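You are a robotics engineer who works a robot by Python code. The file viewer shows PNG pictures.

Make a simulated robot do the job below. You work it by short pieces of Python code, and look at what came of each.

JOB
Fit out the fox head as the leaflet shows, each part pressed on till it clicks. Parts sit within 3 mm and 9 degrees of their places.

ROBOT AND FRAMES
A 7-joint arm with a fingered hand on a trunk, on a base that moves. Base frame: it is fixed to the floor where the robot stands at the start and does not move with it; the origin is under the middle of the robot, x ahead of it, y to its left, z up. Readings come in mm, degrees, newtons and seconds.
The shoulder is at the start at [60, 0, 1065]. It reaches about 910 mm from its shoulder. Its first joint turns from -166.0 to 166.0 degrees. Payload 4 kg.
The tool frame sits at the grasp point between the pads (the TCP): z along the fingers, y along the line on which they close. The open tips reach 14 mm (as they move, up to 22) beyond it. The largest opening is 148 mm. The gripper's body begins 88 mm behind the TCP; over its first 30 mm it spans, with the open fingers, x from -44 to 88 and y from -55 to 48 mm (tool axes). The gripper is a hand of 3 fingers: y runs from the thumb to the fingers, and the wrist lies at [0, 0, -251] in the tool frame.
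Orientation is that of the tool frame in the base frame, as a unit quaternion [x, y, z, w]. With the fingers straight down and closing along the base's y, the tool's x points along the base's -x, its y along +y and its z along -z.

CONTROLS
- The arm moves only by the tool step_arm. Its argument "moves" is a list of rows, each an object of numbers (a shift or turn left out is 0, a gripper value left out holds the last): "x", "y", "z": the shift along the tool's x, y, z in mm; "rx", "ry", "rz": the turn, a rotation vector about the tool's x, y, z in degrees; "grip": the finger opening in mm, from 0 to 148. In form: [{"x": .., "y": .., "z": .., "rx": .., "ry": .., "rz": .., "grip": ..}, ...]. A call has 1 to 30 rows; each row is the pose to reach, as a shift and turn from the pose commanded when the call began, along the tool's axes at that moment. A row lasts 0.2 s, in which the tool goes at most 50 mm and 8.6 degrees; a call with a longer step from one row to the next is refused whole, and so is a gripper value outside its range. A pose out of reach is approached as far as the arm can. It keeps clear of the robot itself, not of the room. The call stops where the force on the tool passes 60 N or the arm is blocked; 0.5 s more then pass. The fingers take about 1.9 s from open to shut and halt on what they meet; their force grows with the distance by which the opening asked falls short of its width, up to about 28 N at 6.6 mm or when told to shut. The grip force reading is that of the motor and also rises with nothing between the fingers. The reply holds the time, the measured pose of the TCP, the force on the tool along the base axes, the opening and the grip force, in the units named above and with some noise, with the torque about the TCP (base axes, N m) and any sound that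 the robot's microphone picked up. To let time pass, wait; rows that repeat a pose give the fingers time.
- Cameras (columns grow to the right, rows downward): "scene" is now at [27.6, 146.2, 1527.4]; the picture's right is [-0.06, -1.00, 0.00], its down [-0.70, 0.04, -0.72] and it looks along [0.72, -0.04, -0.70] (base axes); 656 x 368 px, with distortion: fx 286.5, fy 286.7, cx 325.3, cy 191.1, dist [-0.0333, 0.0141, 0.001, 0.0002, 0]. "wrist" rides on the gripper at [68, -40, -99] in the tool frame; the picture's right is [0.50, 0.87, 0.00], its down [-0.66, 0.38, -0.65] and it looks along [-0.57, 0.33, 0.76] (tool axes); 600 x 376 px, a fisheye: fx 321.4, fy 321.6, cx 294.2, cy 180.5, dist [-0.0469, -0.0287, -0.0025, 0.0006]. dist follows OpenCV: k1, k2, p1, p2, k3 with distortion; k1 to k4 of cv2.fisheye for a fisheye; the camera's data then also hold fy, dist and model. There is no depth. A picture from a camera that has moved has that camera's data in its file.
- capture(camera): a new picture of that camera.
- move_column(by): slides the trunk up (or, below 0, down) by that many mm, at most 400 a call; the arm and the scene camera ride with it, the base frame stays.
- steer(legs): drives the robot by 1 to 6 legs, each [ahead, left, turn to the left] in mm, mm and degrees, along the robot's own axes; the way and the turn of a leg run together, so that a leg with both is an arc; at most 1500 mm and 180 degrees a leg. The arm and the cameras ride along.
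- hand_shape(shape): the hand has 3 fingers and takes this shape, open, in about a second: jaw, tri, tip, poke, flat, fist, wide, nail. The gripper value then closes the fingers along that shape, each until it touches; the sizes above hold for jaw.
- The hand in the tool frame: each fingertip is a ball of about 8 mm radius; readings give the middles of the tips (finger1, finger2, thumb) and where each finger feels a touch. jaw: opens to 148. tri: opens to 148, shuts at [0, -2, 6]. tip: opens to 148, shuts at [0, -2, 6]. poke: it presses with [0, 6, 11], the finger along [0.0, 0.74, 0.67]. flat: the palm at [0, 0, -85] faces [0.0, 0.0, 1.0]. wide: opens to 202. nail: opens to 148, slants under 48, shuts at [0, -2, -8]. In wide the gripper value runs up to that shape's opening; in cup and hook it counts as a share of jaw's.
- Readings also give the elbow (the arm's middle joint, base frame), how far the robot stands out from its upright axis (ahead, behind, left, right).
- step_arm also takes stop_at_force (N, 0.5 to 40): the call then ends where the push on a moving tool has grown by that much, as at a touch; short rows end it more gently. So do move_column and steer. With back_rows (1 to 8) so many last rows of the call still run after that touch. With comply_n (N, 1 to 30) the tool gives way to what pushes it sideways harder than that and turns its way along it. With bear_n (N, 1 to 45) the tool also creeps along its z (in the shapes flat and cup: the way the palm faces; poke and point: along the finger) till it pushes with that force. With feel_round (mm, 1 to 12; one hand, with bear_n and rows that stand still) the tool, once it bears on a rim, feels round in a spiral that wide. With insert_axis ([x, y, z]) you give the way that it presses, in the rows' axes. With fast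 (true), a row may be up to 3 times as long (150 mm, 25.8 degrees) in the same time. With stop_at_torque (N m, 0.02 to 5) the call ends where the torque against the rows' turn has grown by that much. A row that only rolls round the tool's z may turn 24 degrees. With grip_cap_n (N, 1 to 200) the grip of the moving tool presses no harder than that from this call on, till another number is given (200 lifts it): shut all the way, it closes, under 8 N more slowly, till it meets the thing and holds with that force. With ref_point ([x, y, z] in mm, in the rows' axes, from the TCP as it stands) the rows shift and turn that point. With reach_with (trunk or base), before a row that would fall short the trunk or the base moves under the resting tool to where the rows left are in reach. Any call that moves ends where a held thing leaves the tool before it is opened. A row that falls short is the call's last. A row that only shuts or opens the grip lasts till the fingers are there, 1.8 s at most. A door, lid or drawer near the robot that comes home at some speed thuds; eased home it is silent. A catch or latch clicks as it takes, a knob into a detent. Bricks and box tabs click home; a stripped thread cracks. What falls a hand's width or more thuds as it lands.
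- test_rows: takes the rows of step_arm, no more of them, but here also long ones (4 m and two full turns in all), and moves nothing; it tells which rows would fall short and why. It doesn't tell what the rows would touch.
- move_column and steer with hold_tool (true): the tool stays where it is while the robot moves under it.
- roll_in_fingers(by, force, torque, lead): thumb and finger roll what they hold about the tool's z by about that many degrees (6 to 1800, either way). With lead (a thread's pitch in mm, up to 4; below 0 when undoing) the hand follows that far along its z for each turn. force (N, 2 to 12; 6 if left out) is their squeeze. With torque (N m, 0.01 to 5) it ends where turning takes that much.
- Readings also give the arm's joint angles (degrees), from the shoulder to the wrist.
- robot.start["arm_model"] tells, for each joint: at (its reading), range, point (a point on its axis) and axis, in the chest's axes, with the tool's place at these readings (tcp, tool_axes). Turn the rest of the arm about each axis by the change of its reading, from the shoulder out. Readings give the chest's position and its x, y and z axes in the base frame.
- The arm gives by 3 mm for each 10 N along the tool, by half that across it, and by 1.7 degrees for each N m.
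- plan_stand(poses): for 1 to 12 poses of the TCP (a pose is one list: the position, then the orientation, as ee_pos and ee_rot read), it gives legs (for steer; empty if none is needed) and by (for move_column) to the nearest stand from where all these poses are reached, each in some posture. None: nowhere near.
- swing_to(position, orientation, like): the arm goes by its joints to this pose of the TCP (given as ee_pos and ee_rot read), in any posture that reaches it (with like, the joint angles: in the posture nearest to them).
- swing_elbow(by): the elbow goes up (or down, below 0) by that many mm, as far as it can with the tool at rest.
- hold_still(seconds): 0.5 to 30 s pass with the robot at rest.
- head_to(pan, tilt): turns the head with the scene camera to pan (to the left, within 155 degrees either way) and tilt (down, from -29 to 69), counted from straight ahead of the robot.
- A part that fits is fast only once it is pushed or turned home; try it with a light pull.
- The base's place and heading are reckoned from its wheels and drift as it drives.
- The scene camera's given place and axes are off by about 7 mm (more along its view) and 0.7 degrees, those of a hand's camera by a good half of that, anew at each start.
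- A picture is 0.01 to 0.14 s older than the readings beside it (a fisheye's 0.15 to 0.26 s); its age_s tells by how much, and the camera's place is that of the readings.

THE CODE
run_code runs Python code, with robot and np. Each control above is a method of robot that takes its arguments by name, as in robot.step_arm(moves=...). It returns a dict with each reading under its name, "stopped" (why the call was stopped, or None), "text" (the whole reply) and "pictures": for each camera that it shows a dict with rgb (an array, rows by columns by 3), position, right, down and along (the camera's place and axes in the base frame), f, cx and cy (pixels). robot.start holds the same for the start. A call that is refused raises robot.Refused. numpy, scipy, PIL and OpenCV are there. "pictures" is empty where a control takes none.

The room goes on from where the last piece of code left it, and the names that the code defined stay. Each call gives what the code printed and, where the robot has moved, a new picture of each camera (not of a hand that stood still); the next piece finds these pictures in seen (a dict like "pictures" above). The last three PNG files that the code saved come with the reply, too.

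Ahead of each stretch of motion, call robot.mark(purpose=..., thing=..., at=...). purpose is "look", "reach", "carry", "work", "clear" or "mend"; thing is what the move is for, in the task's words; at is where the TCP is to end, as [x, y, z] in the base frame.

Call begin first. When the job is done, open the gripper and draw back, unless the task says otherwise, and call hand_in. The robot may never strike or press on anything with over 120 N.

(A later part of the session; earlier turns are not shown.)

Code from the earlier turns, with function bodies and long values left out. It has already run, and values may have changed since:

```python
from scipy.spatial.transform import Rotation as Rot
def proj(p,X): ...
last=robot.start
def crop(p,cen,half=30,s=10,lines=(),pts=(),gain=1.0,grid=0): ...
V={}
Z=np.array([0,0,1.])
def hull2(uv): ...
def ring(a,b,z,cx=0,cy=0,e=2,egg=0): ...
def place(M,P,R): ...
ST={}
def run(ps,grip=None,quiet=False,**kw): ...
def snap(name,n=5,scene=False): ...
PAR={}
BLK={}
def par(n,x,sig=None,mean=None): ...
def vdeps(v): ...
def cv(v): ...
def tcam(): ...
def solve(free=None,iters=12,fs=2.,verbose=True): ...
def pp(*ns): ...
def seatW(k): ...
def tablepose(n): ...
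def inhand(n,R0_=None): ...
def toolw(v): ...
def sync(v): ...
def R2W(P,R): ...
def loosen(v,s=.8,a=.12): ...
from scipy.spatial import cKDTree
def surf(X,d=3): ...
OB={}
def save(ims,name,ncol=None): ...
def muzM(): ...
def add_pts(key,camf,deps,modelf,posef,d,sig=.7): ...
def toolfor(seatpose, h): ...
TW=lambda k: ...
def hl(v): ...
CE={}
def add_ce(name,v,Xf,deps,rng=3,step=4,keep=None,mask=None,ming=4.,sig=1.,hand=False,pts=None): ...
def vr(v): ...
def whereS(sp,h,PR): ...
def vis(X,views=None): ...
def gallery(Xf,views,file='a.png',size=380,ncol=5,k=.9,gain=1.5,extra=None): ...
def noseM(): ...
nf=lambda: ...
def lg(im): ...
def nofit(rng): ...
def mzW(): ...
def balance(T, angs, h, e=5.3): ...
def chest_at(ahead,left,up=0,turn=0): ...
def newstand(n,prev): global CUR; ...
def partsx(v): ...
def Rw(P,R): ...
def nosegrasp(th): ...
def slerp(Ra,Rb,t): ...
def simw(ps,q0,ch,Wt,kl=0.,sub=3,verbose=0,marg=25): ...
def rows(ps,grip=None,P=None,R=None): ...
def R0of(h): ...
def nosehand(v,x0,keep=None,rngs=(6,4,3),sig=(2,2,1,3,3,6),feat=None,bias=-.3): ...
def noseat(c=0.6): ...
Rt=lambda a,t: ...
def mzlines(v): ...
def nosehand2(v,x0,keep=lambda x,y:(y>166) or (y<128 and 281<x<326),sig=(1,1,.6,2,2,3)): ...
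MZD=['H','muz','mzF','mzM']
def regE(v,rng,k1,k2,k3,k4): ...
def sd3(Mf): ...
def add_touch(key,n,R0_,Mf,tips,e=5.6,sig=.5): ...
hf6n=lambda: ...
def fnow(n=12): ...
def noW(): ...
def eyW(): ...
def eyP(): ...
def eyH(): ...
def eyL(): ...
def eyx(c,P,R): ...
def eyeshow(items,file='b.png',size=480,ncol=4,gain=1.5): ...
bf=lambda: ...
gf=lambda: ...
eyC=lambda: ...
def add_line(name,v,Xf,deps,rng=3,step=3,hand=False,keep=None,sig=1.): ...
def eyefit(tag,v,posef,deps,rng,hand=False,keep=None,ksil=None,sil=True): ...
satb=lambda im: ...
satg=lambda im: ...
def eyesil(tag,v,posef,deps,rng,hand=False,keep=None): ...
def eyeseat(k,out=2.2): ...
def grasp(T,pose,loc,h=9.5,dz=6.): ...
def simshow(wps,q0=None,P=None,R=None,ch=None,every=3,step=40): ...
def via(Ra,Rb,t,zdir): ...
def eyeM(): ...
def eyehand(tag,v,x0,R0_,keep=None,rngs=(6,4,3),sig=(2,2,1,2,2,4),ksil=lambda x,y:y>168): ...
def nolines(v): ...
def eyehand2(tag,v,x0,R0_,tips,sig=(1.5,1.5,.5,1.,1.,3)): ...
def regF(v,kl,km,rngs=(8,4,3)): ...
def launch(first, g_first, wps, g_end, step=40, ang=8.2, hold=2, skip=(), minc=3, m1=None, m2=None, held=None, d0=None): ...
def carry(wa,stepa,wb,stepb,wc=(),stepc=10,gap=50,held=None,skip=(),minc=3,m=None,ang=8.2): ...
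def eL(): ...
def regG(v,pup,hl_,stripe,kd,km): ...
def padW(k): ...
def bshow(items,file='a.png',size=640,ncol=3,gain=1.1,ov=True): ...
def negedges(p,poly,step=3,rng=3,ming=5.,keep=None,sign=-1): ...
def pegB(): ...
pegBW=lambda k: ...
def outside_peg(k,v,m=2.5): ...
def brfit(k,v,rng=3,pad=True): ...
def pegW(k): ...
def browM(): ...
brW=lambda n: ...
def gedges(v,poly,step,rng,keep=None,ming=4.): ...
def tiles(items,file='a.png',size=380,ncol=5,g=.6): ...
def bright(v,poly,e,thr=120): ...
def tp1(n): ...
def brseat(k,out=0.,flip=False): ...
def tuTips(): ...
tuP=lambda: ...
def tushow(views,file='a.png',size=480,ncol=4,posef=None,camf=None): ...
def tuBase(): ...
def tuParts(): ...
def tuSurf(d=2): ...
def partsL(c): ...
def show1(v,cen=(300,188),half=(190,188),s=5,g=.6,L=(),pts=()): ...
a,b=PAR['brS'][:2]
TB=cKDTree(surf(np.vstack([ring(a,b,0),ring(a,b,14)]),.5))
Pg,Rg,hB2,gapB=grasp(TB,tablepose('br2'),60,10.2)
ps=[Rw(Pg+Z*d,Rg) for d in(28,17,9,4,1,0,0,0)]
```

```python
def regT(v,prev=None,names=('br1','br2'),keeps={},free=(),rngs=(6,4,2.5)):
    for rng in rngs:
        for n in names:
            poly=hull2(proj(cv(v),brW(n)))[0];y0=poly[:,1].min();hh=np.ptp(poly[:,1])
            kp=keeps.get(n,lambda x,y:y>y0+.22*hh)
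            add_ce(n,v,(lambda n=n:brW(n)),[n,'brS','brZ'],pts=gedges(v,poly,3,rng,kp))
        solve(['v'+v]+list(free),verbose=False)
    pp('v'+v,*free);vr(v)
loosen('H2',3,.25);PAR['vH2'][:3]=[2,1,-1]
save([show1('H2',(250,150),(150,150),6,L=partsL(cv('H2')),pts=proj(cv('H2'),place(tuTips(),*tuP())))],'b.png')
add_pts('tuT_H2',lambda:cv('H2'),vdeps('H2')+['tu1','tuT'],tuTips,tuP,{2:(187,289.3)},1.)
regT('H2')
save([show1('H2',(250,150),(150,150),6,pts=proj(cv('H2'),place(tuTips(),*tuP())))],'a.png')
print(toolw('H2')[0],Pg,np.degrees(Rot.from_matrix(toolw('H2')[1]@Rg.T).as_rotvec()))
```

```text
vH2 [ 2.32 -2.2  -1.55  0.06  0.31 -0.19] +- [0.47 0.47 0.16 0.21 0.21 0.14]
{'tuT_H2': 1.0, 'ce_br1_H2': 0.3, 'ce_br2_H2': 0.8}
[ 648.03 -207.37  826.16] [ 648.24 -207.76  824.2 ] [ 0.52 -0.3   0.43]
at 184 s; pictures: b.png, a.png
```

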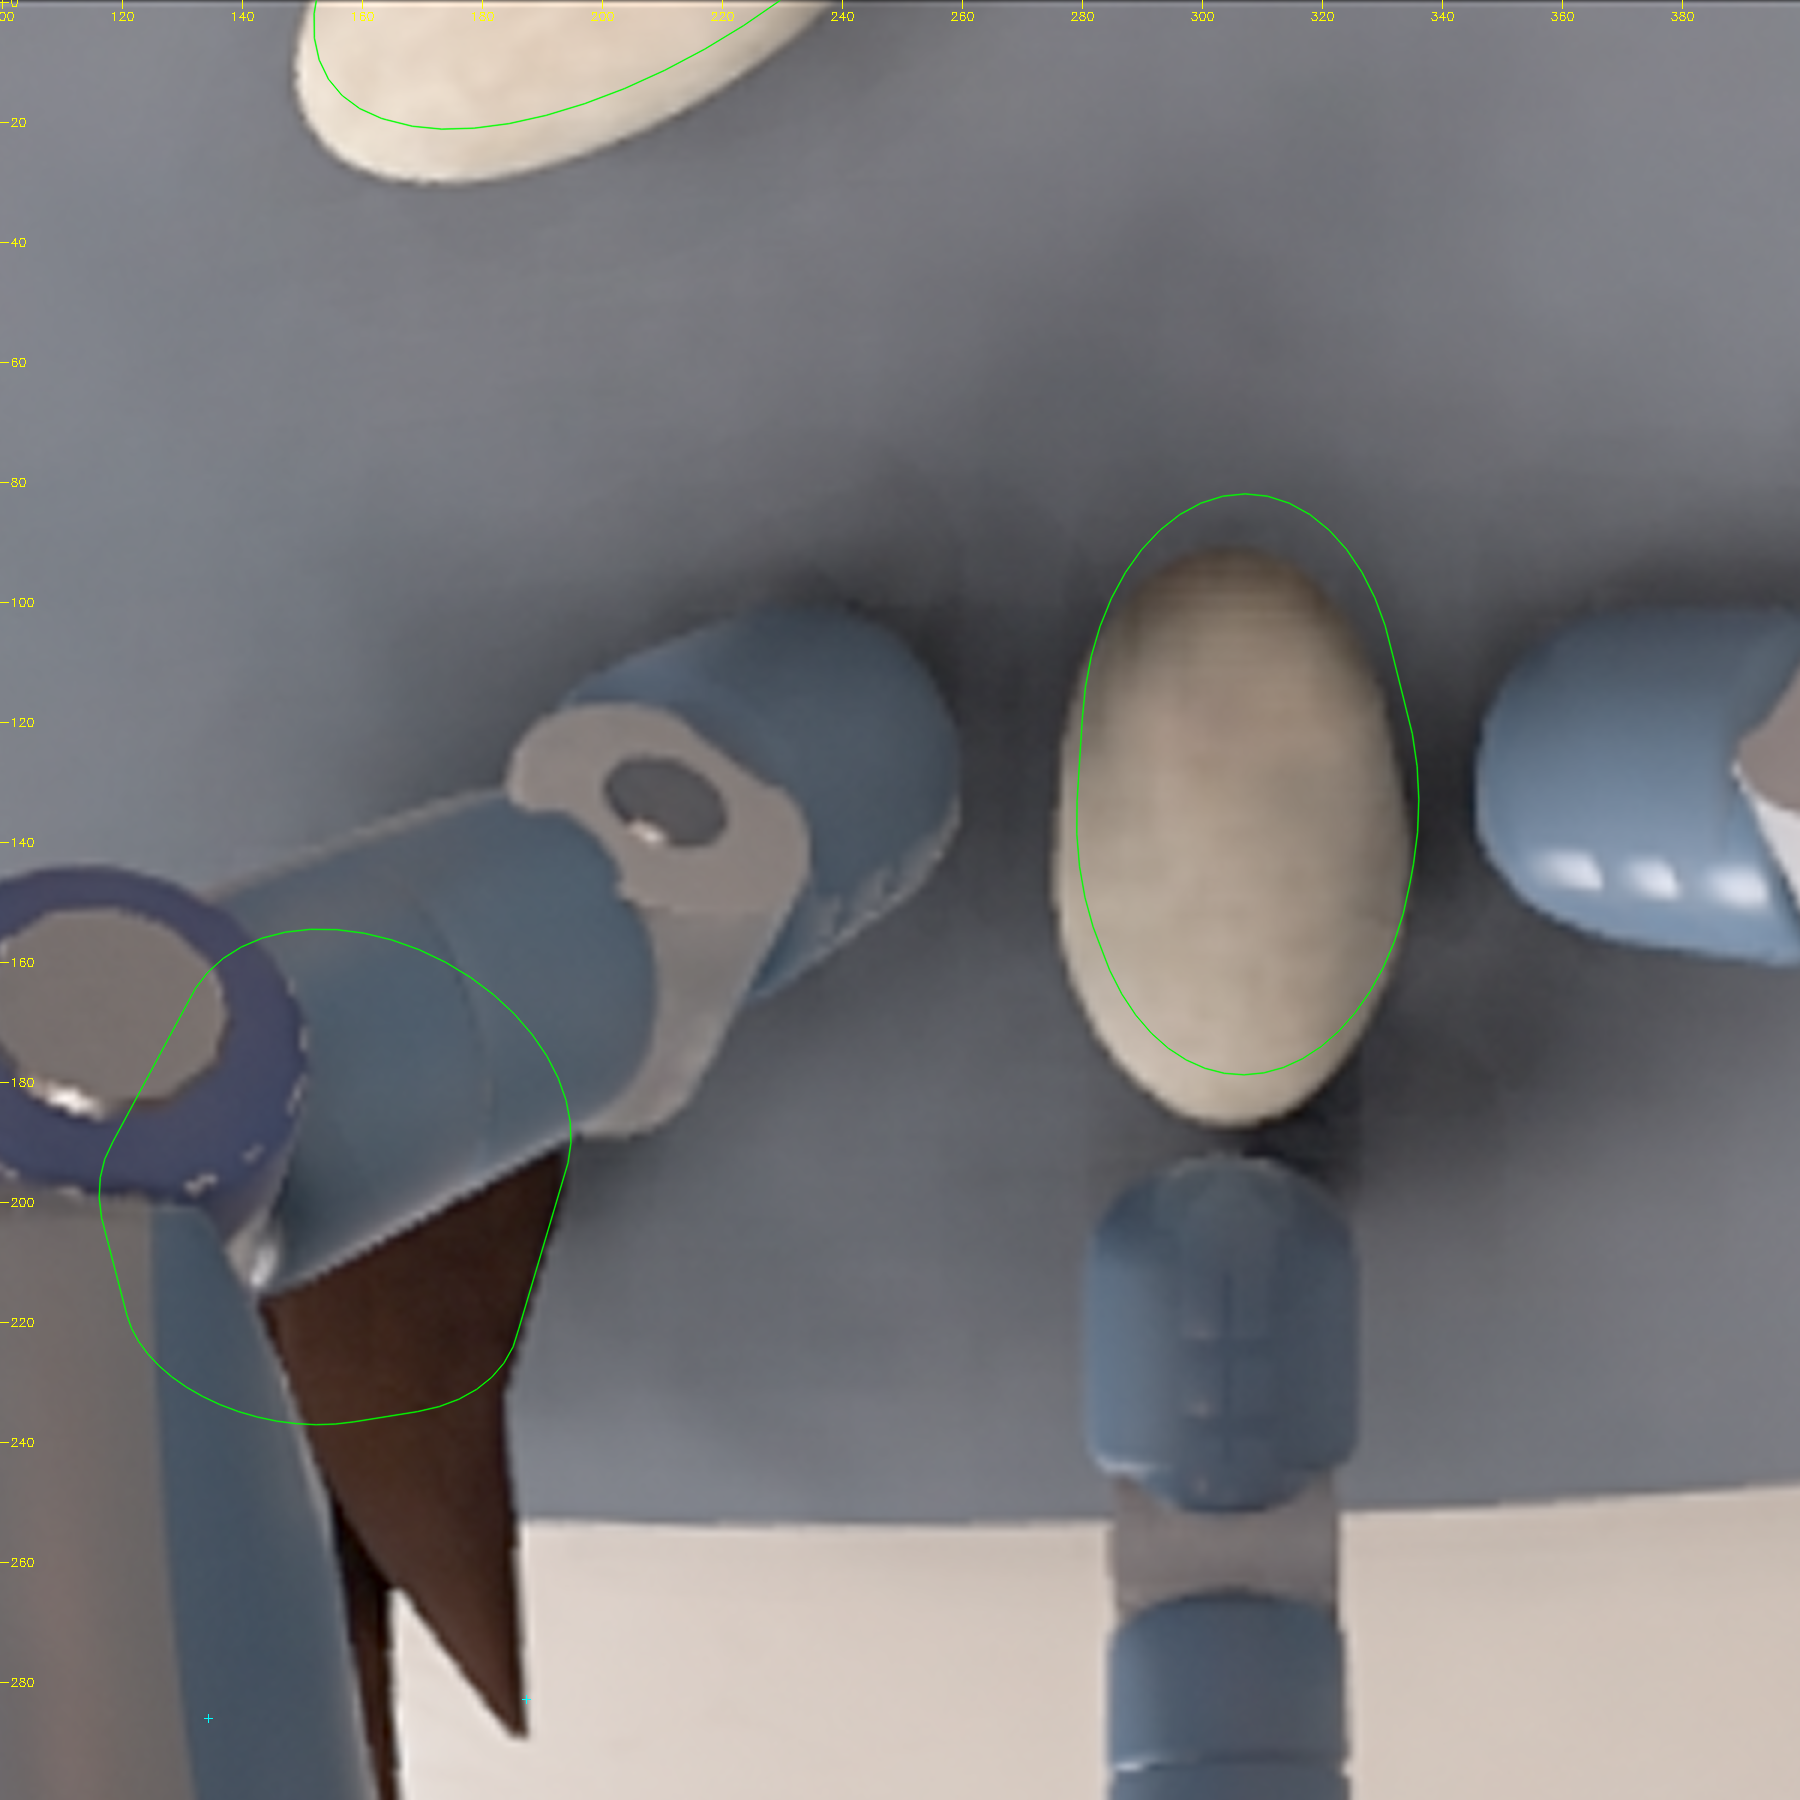

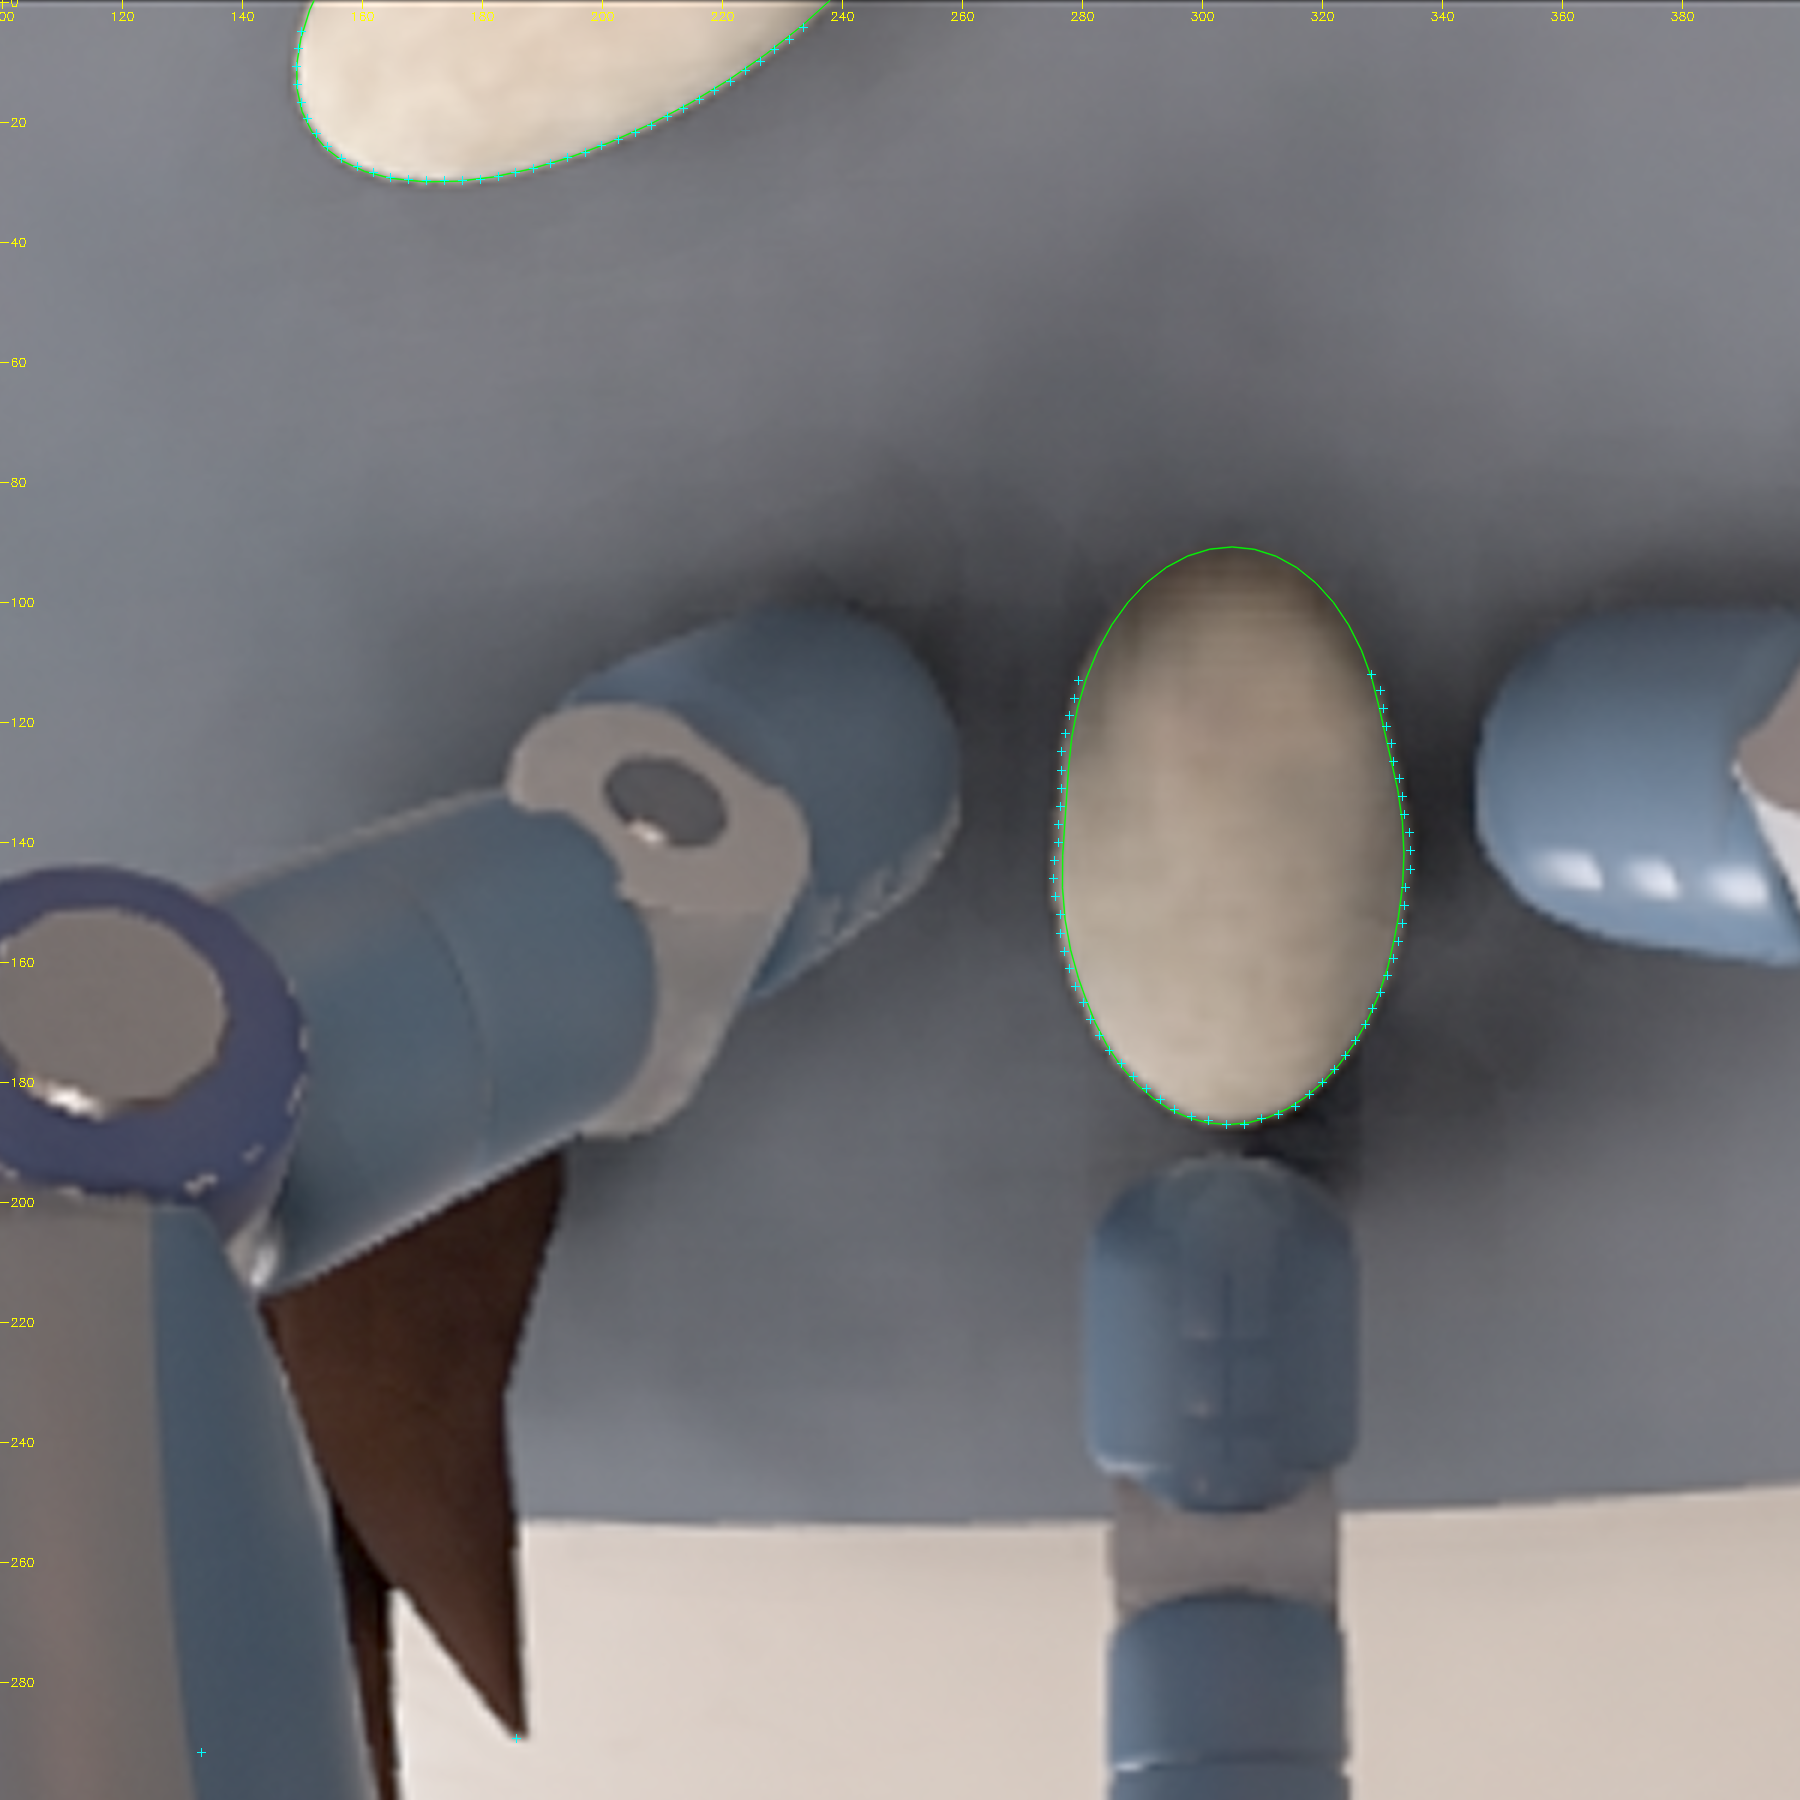

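```python
sync('H2')
Pq=Pg+[0,0,-.3]
r=run([Rw(Pq,Rg)]*5,[37,34,30,0,0],grip_cap_n=8)
print(r.get('touch'),r['fingertips']);snap('H3',5)
```

```text
{'stopped': None, 'ee_pos': [646.6, -210.7, 824.9], 'ee_rot': [0.835, 0.55, -0.002, 0.0], 'ft_force': [0.0, 1.6, -0.3], 'ft_torque': [-0.01, 0.0, 0.03], 'finger_gap': 21.9, 'gripper_force': 8.1, 'joint angles': [-99.5, -66.0, -132.0, 66.1, -47.8, 67.0, -0.5], 'elbow': [377.1, -60.7, 1177.1]}
['mean force: [0.38, 0.06, 0.81]', 'touch: [[13.2, 5.7, 6.4], [-10.1, 6.1, 5.4], [2.5, -13.7, 6.0]]', "joints allow a turn about the tool's z of: [180.0, -180.0]"]
err [-2.07 -3.13  0.66] [-0.05  0.31 -0.45] tips [[16.2, 10.0, 6.1], [-15.6, 8.3, 6.6], [-1.0, -19.8, 5.8]]
[[13.2, 5.7, 6.4], [-10.1, 6.1, 5.4], [2.5, -13.7, 6.0]] [[16.2, 10.0, 6.1], [-15.6, 8.3, 6.6], [-1.0, -19.8, 5.8]]
at 186 s; pictures: scene, wrist
```

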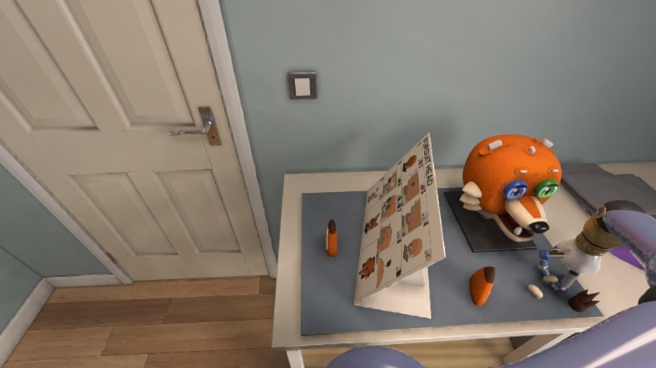

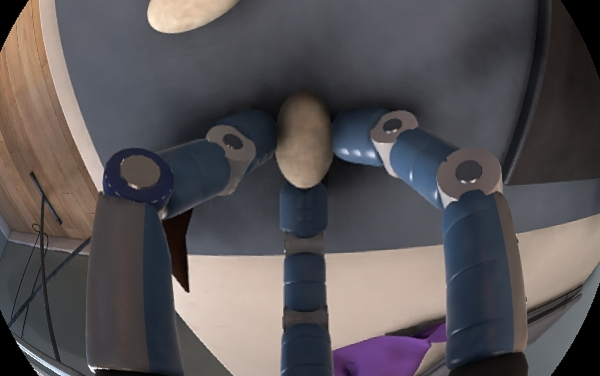

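```python
par('brK',[.97,1.,1.02,1.0,.93,.75,.45],[.05,.03,.03,.03,.06,.1,.15]);BRZ=np.array([0,.2,.4,.58,.72,.86,.96])
def browM():
    a,b,h1,H,k0=PAR['brS']
    return np.vstack([ring(a*k,b*k,z*H) for k,z in zip(PAR['brK'],BRZ)]+[ring(a*.05,b*.05,H)])
for k in list(BLK):
    if k.startswith(('ce_br1_','ce_br2_')): BLK[k]=(BLK[k][0]+['brK'],BLK[k][1])
add_ce('br2','H2',lambda:brW('br2'),['br2','brS','brZ','brK'],pts=np.vstack([gedges('H2',hull2(proj(cv('H2'),brW('br2')))[0],3,2.5,lambda x,y:y>106),[[305,90.7],[297,92.5],[313,92.5]]]))
solve(['vH1','vH2','br2','br1','brS','brZ','brK']);pp('vH1','vH2','br2','brS','brK','brZ');vr('H2');vr('H1');vr('B2');vr('F2')
Pt,Rt=toolw('H2');Pb,Rb=tp1('br2');RB0=hB2[1];x0=np.r_[Rt.T@(Pb-Pt)-[0,0,1.4],0,0,0];print(x0)
def brhand(v,x0,R0_,tips,sig=(1.5,1.5,.5,.7,.7,3),keep=None,rngs=(4,3,2),e=5.3):
    n='h'+v;par(n,x0,sig);hf=lambda:inhand(n,R0_);Xf=lambda:place(browM(),*hf())
    add_touch('touch_'+v,n,R0_,browM,tips,e=e,sig=.7)
    for rng in rngs:
        add_ce('held',v,Xf,[n],hand=True,pts=gedges(v,hull2(proj(tcam(),Xf()))[0],3,rng,keep));solve([n],verbose=False)
    pp(n);vr(v);h=hf();eq=sd3(browM);print('tips',(((np.array(tips)-h[0])@h[1])@eq[:,:3].T+eq[:,3]).max(1));return hf
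TBr=last['fingertips']
hf=brhand('H3',x0,RB0,TBr,keep=lambda x,y:y>108)
save([show1('H3',(305,140),(70,70),10)],'a.png')
```

```text
cost 206.7 iters 12 N 31
vH1 [ 2.14 -2.16 -0.86 -0.19 -0.06  0.13] +- [0.57 0.62 0.32 0.21 0.2  0.13]
vH2 [ 2.68 -2.04 -1.11  0.14  0.17 -0.1 ] +- [0.48 0.49 0.21 0.22 0.21 0.15]
br2 [ 647.5  -202.09   97.87] +- [0.09 0.14 0.42]
brS [18.86 10.94 10.   17.24  1.  ] +- [0.26 0.16 3.   0.24 0.  ]
brK [0.98 1.   1.01 1.01 0.94 0.85 0.45] +- [0.01 0.01 0.03 0.01 0.01 0.01 0.15]
brZ [-0.66] +- [0.09]
{'tuT_H2': 1.1, 'ce_br1_H2': 0.1, 'ce_br2_H2': 0.5}
{'tuT_H1': 0.4, 'ce_br1_H1': 0.4, 'ce_tuB_H1': 0.3, 'ce_br2_H1': 0.2}
{'p_to1_B2': 0.7, 'ce_br1_B2': 0.4, 'tuT_B2': 1.8, 'ce_tuB_B2': 0.7}
{'ce_eyWbl1_F2': 0.2, 'ce_eyPbl1_F2': 0.1, 'ce_eyHbl1_F2': 0.3, 'ce_eyLbl1_F2': 0.2, 'ce_eySbl1_F2': 0.6, 'ce_br1_F2': 0.6, 'ce_br2_F2': 0.2, 'ce_tuB_F2': 0.3}
[ 4.7  -2.7  17.14  0.    0.    0.  ]
hH3 [ 4.92 -3.26 17.15  0.09 -0.   -1.63] +- [0.25 0.18 0.31 0.66 0.68 0.68]
{'touch_H3': 1.1, 'ce_held_H3': 0.8}
tips [6.29 4.56 6.46]
at 186 s; pictures: a.png
```

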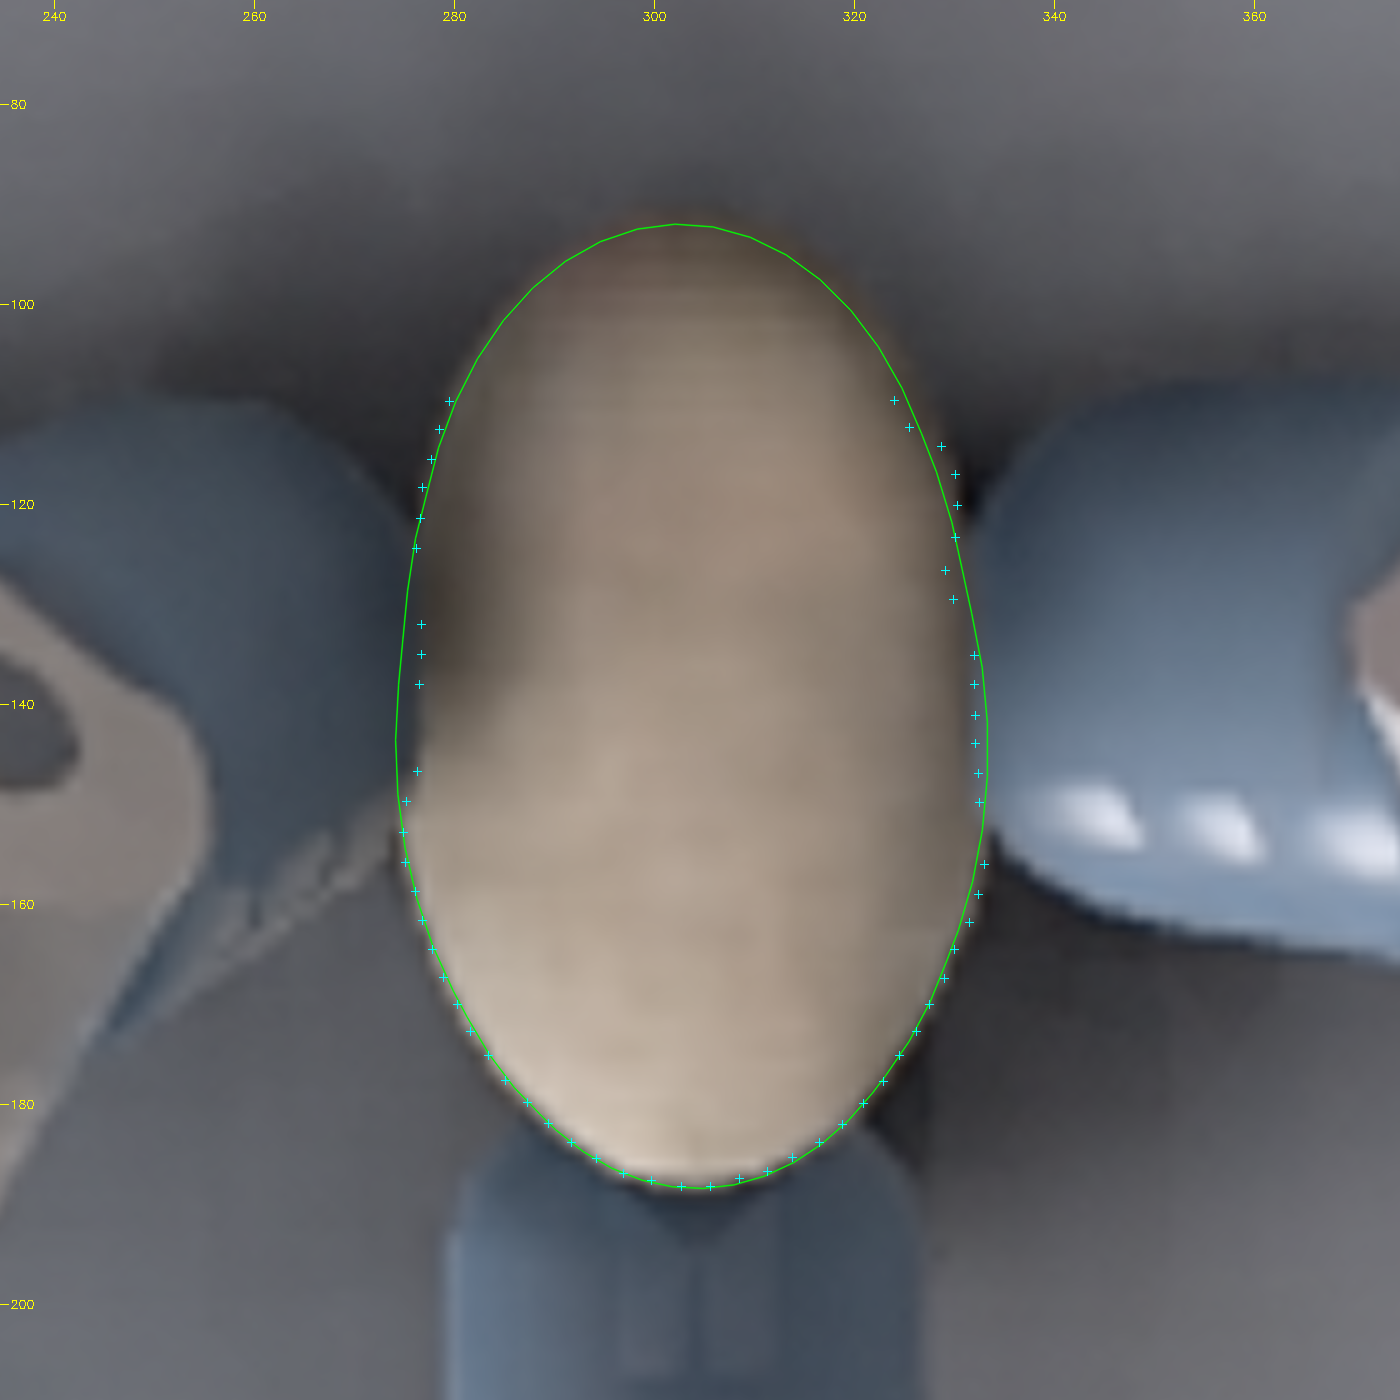

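```python
h=hf();Pi,Ri=toolfor(brseat('brR'),h);Rs=seatW('brR')[1];N=Rs[:,2];LX=Rs[:,0]
Pn,Rn=R2W(ST['P'],ST['R']);OBb2=OB.pop('br2')
Pp=Pi+N*21-LX*22
held=place(browM()[::3],*h)
r=carry([(Pn+Z*6,Rn),(Pn+Z*20,Rn)],10,[(Pn+Z*60,Rn),(np.array([690,-218,1010.]),slerp(Rn,Ri,.6)),(Pp+N*32-LX*8,Ri),(Pp,Ri)],40,gap=24,held=held,minc=.1,m=dict(purpose='carry',thing='cream brow',at=Rw(Pi,Ri)[0].tolist()))
snap('H4',5,True)
```

```text
36 [(10.9, 'mat', 'f10', 0), (13.3, 'Hpeg_brR', 'held', 35), (21.2, 'Hskull', 'held', 35), (22.3, 'peg_brR', 'th0', 35), (24.6, 'nose', 'cam', 3), (26.4, 'skull', 'th0', 35)]
13 end [ -88.  -61. -106.   60.  -19.   59.  -17.] [ 322.  -62. 1222.]
every row is in reach
{'stopped': None, 'ee_pos': [776.3, -184.3, 1093.2], 'ee_rot': [0.747, 0.52, 0.395, 0.126], 'ft_force': [0.3, 0.1, 0.4], 'ft_torque': [-0.03, -0.01, 0.0], 'finger_gap': 23.1, 'gripper_force': 8.4, 'joint angles': [-88.0, -64.0, -99.8, 57.5, -26.8, 61.7, -13.8], 'elbow': [324.4, -66.3, 1205.5]}
['mean force: [0.35, 0.28, -0.11]', 'touch: [[12.3, 4.4, 6.8], [-10.5, 6.6, 4.8], [2.3, -13.5, 5.6]]', "joints allow a turn about the tool's z of: [210.0, -170.0]"]
err [-1.1  -4.42  1.33] [ 0.17  0.38 -0.1 ] tips [[16.2, 10.0, 6.1], [-16.0, 9.2, 4.9], [0.5, -19.0, 5.4]]
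[[12.3, 4.4, 6.8], [-10.5, 6.6, 4.8], [2.3, -13.5, 5.6]]
elbow [ 323.62  -68.77 1206.44] [(174, 'leaflet', 'upper'), (227, 'peg_brR', 'fore')]
at 189 s; pictures: scene, wrist
```

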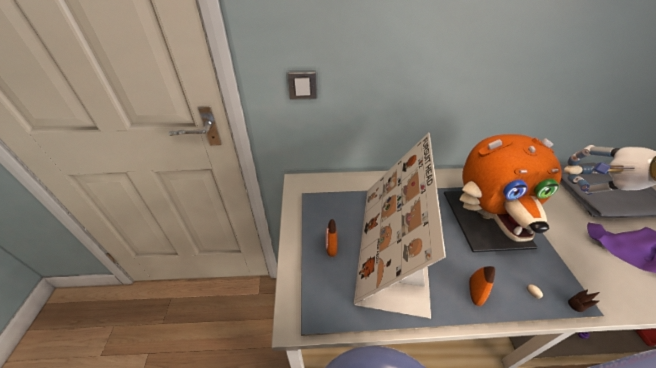

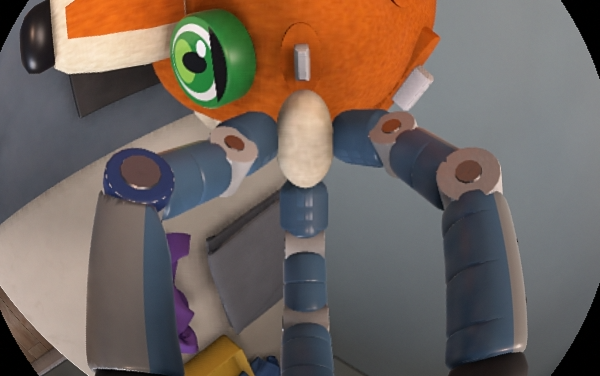

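```python
loosen('H4',3,.3)
par('grF',[0,0,2.2],[.5,.5,.5])
def eR():
    P,R=eyeseat('eyeR',0);return P+R@PAR['grF'],R
c=cv('H4')
L=[hull2(proj(c,X))[0] for X in (pegW('brR'),padW('brR'),pegW('earR'),place(eyeM(),*eR()),place(muzM(),*mzW()))]
save([show1('H4',(300,95),(160,95),6,L=L,g=.9)],'a.png')
```

```text
at 189 s; pictures: a.png
```

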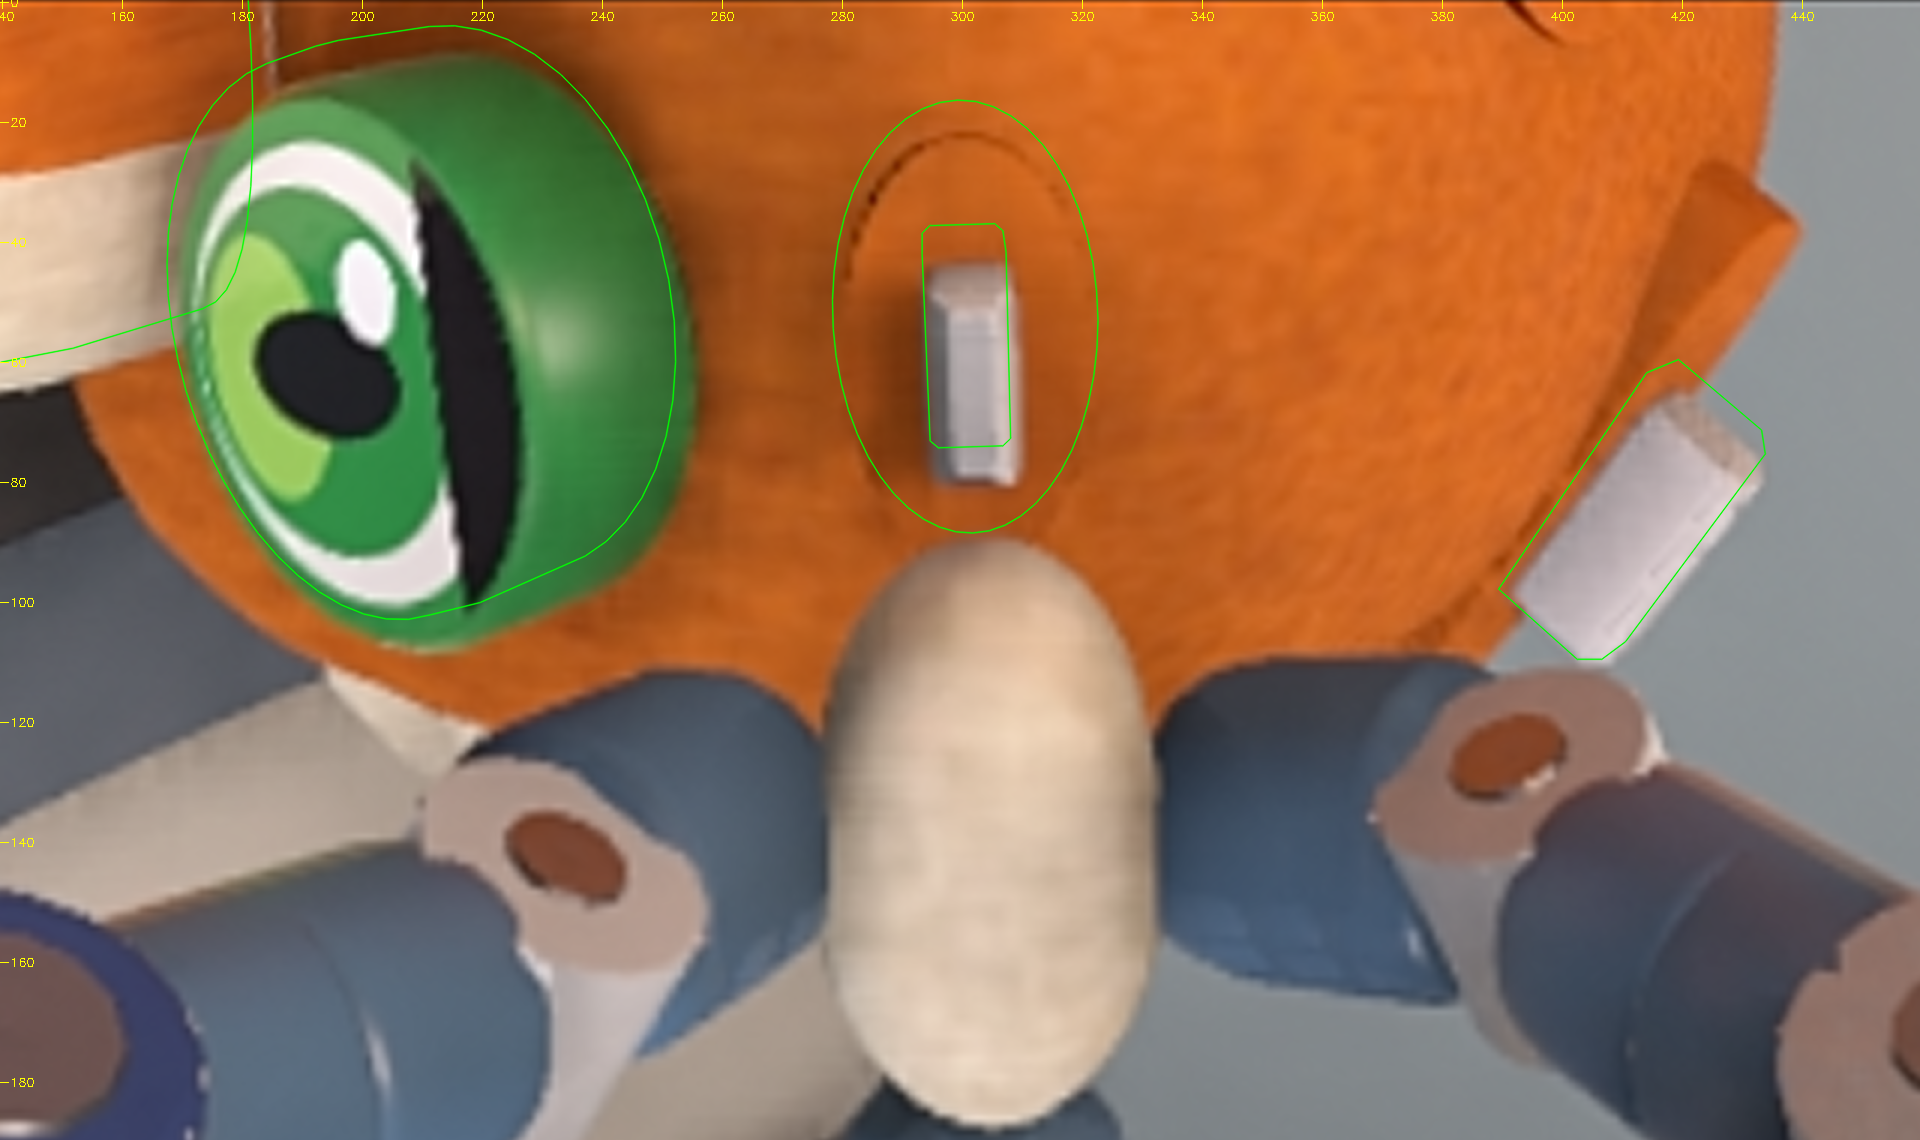

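```python
v='H4'
add_pts('eyc',lambda:cv(v),vdeps(v),eyC,eR,{0:(194.3,62),1:(200.5,48.3)},1.)
add_pts('tmp',lambda:cv(v),vdeps(v),lambda:np.array([[0,0,PAR['browS'][2]]]),lambda:seatW('brR'),{0:(302.2,65.7)},1.)
solve(['v'+v],verbose=False);del BLK['eyc'],BLK['tmp']
for rng in(3,2):
    eyefit('grF',v,eR,['H','eye','grF'],rng)
    add_ce('brR',v,lambda:pegBW('brR'),['H','brow','browS'],rng,2.)
    add_ce('brRpad',v,lambda:padW('brR'),['H','brow','brPad'],pts=[(281.3,44),(282.5,38.5),(285,33),(288.5,28),(292.5,24.3),(297,22.5),(302,22.3),(307,23.8),(311,26.5),(315,31.5)],sig=1.)
    add_ce('muz',v,lambda:place(muzM(),*mzW()),MZD,rng,6,lambda x,y:70<x<165 and y>55,sig=1.5)
    solve(['v'+v,'grF','brow','browS','brPad'])
pp('v'+v,'grF','brow','browS');vr(v)
TBr2=(np.array(TBr)+last['fingertips'])/2
hf=brhand(v,PAR['hH3'],RB0,TBr2,sig=(.7,.7,.4,1.,1.,2),rngs=(3,2),keep=lambda x,y:not(128<y<152))
c=cv(v)
save([show1(v,(300,100),(160,100),6,L=[hull2(proj(c,pegW('earR')))[0]],g=.9)],'a.png')
whereS(brseat('brR'),hf(),toolw(v))
```

```text
cost 200.9 iters 10 N 23
cost 187.0 iters 5 N 23
vH4 [-0.21 -1.97 -1.57  0.08 -0.36  0.03] +- [0.53 0.61 0.63 0.23 0.21 0.15]
grF [0.42 0.12 2.34] +- [0.34 0.18 0.35]
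brow [ 4.63 41.39 51.96 41.33  8.44 -5.4 ] +- [0.1  0.05 0.05 0.69 0.52 0.34]
browS [15.07  5.28  7.82  2.03] +- [0.1  0.1  0.19 0.23]
{'ce_eySgrF_H4': 0.6, 'ce_eyWgrF_H4': 0.3, 'ce_eyPgrF_H4': 0.1, 'ce_eyHgrF_H4': 0.3, 'ce_eyLgrF_H4': 0.2, 'ce_brR_H4': 0.9, 'ce_brRpad_H4': 0.8, 'ce_muz_H4': 0.2}
hH4 [ 6.12 -3.72 16.62 -0.17 -0.93 -0.98] +- [0.19 0.15 0.25 0.9  0.9  0.61]
{'ce_eySgrF_H4': 0.6, 'ce_eyWgrF_H4': 0.3, 'ce_eyPgrF_H4': 0.1, 'ce_eyHgrF_H4': 0.3, 'ce_eyLgrF_H4': 0.2, 'ce_brR_H4': 0.9, 'ce_brRpad_H4': 0.8, 'ce_muz_H4': 0.2, 'touch_H4': 0.5, 'ce_held_H4': 0.7}
tips [5.9  6.37 5.86]
part in seat frame [-21.88   1.18  24.13] rot [ 0.16  1.02 -1.46]
at 189 s; pictures: a.png
```

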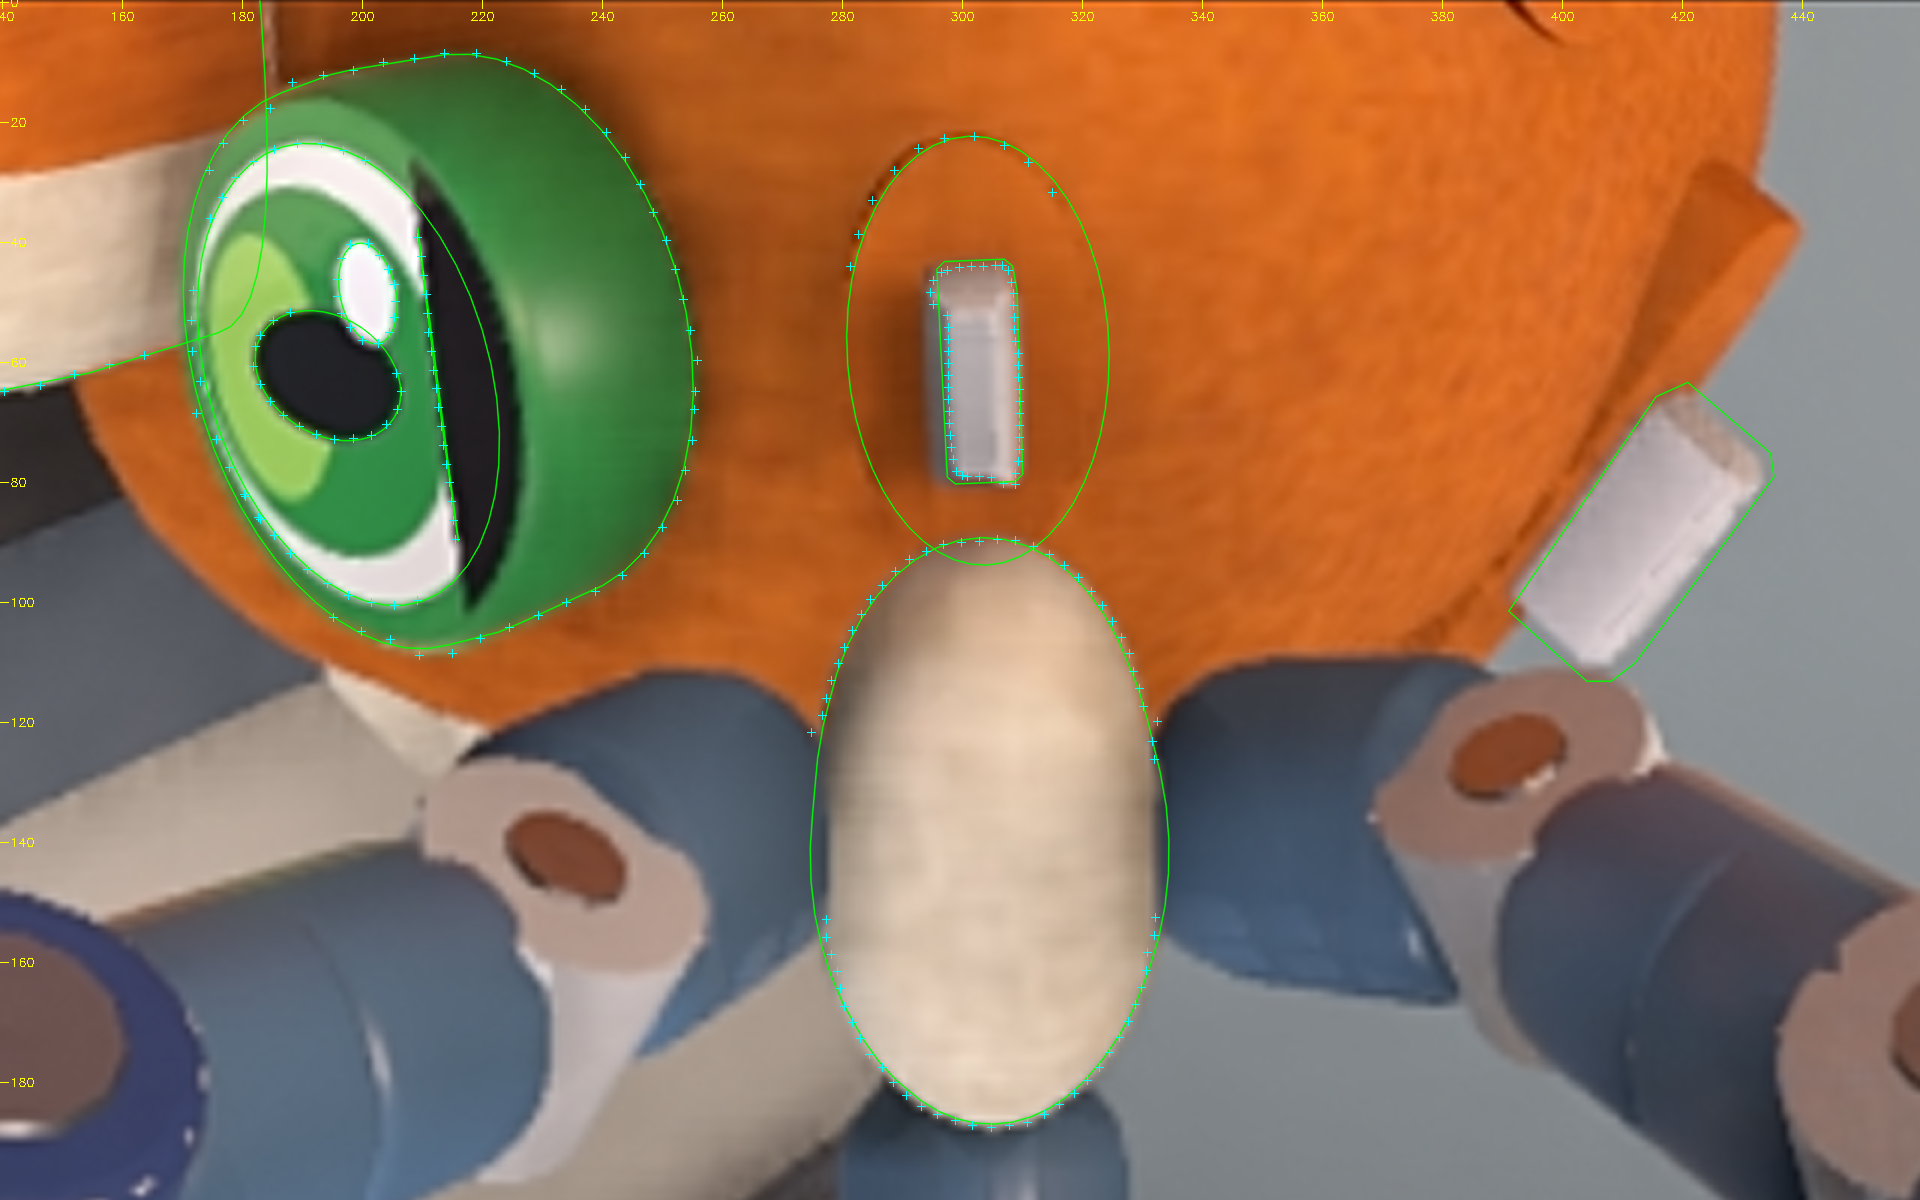

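```python
e=CE[v,'brR'][2];e=np.vstack([e[(e[:,0]>300)|(e[:,1]<46)],[(294,47),(294.1,51),(294.3,55),(294.5,59),(294.7,63),(294.9,67),(295,71),(295.2,75),(295.4,78),(298,80.3)]])
add_ce('brR',v,lambda:pegBW('brR'),['H','brow','browS'],pts=e)
solve(['v'+v,'grF','brow','browS','brPad']);pp('v'+v,'grF','brow','browS');vr(v)
par('hB',[5.45,-3.35,17.0,0,-.4,-1.1]);hb=lambda:inhand('hB',RB0)
whereS(brseat('brR'),hb(),toolw(v))
sync(v);Pi,Ri=toolfor(brseat('brR'),hb());Rs=seatW('brR')[1];N=Rs[:,2];LX=Rs[:,0]
r=run([Rw(Pi+N*d-LX*s,Ri) for d,s in((21,14),(17.5,6),(14.5,1.5),(12.5,0),(12,0),(12,0),(12,0))])
snap('H5',5)
```

```text
cost 151.4 iters 6 N 23
vH4 [ 0.36 -2.31 -1.16  0.09 -0.35 -0.09] +- [0.53 0.61 0.63 0.23 0.21 0.15]
grF [0.6  0.11 1.78] +- [0.34 0.17 0.35]
brow [ 4.63 41.43 52.08 40.54  8.17 -5.28] +- [0.1  0.05 0.05 0.67 0.53 0.33]
browS [15.02  5.73  7.65  2.19] +- [0.1  0.1  0.19 0.23]
{'ce_eySgrF_H4': 0.6, 'ce_eyWgrF_H4': 0.3, 'ce_eyPgrF_H4': 0.1, 'ce_eyHgrF_H4': 0.3, 'ce_eyLgrF_H4': 0.2, 'ce_brRpad_H4': 0.4, 'ce_muz_H4': 0.2, 'touch_H4': 0.5, 'ce_held_H4': 0.7, 'ce_brR_H4': 0.5}
part in seat frame [-22.69   0.42  23.07] rot [ 0.91  0.35 -1.19]
{'stopped': None, 'ee_pos': [779.6, -156.0, 1085.0], 'ee_rot': [0.737, 0.527, 0.402, 0.132], 'ft_force': [0.7, -0.3, -0.3], 'ft_torque': [-0.03, -0.01, -0.01], 'finger_gap': 23.3, 'gripper_force': 8.0, 'joint angles': [-85.0, -63.2, -98.8, 66.1, -26.7, 56.0, -12.5], 'elbow': [306.4, -68.9, 1212.1]}
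['mean force: [-0.13, -0.21, -0.59]', 'touch: [[12.6, 4.9, 6.6], [-10.0, 6.3, 5.7], [1.6, -13.6, 5.2]]', "joints allow a turn about the tool's z of: [210.0, -170.0]"]
err [ 0.03  0.14 -1.76] [-0.17 -0.37  0.11] tips [[15.8, 8.9, 6.4], [-14.8, 8.9, 5.0], [0.5, -19.0, 5.4]]
at 190 s; pictures: scene, wrist
```

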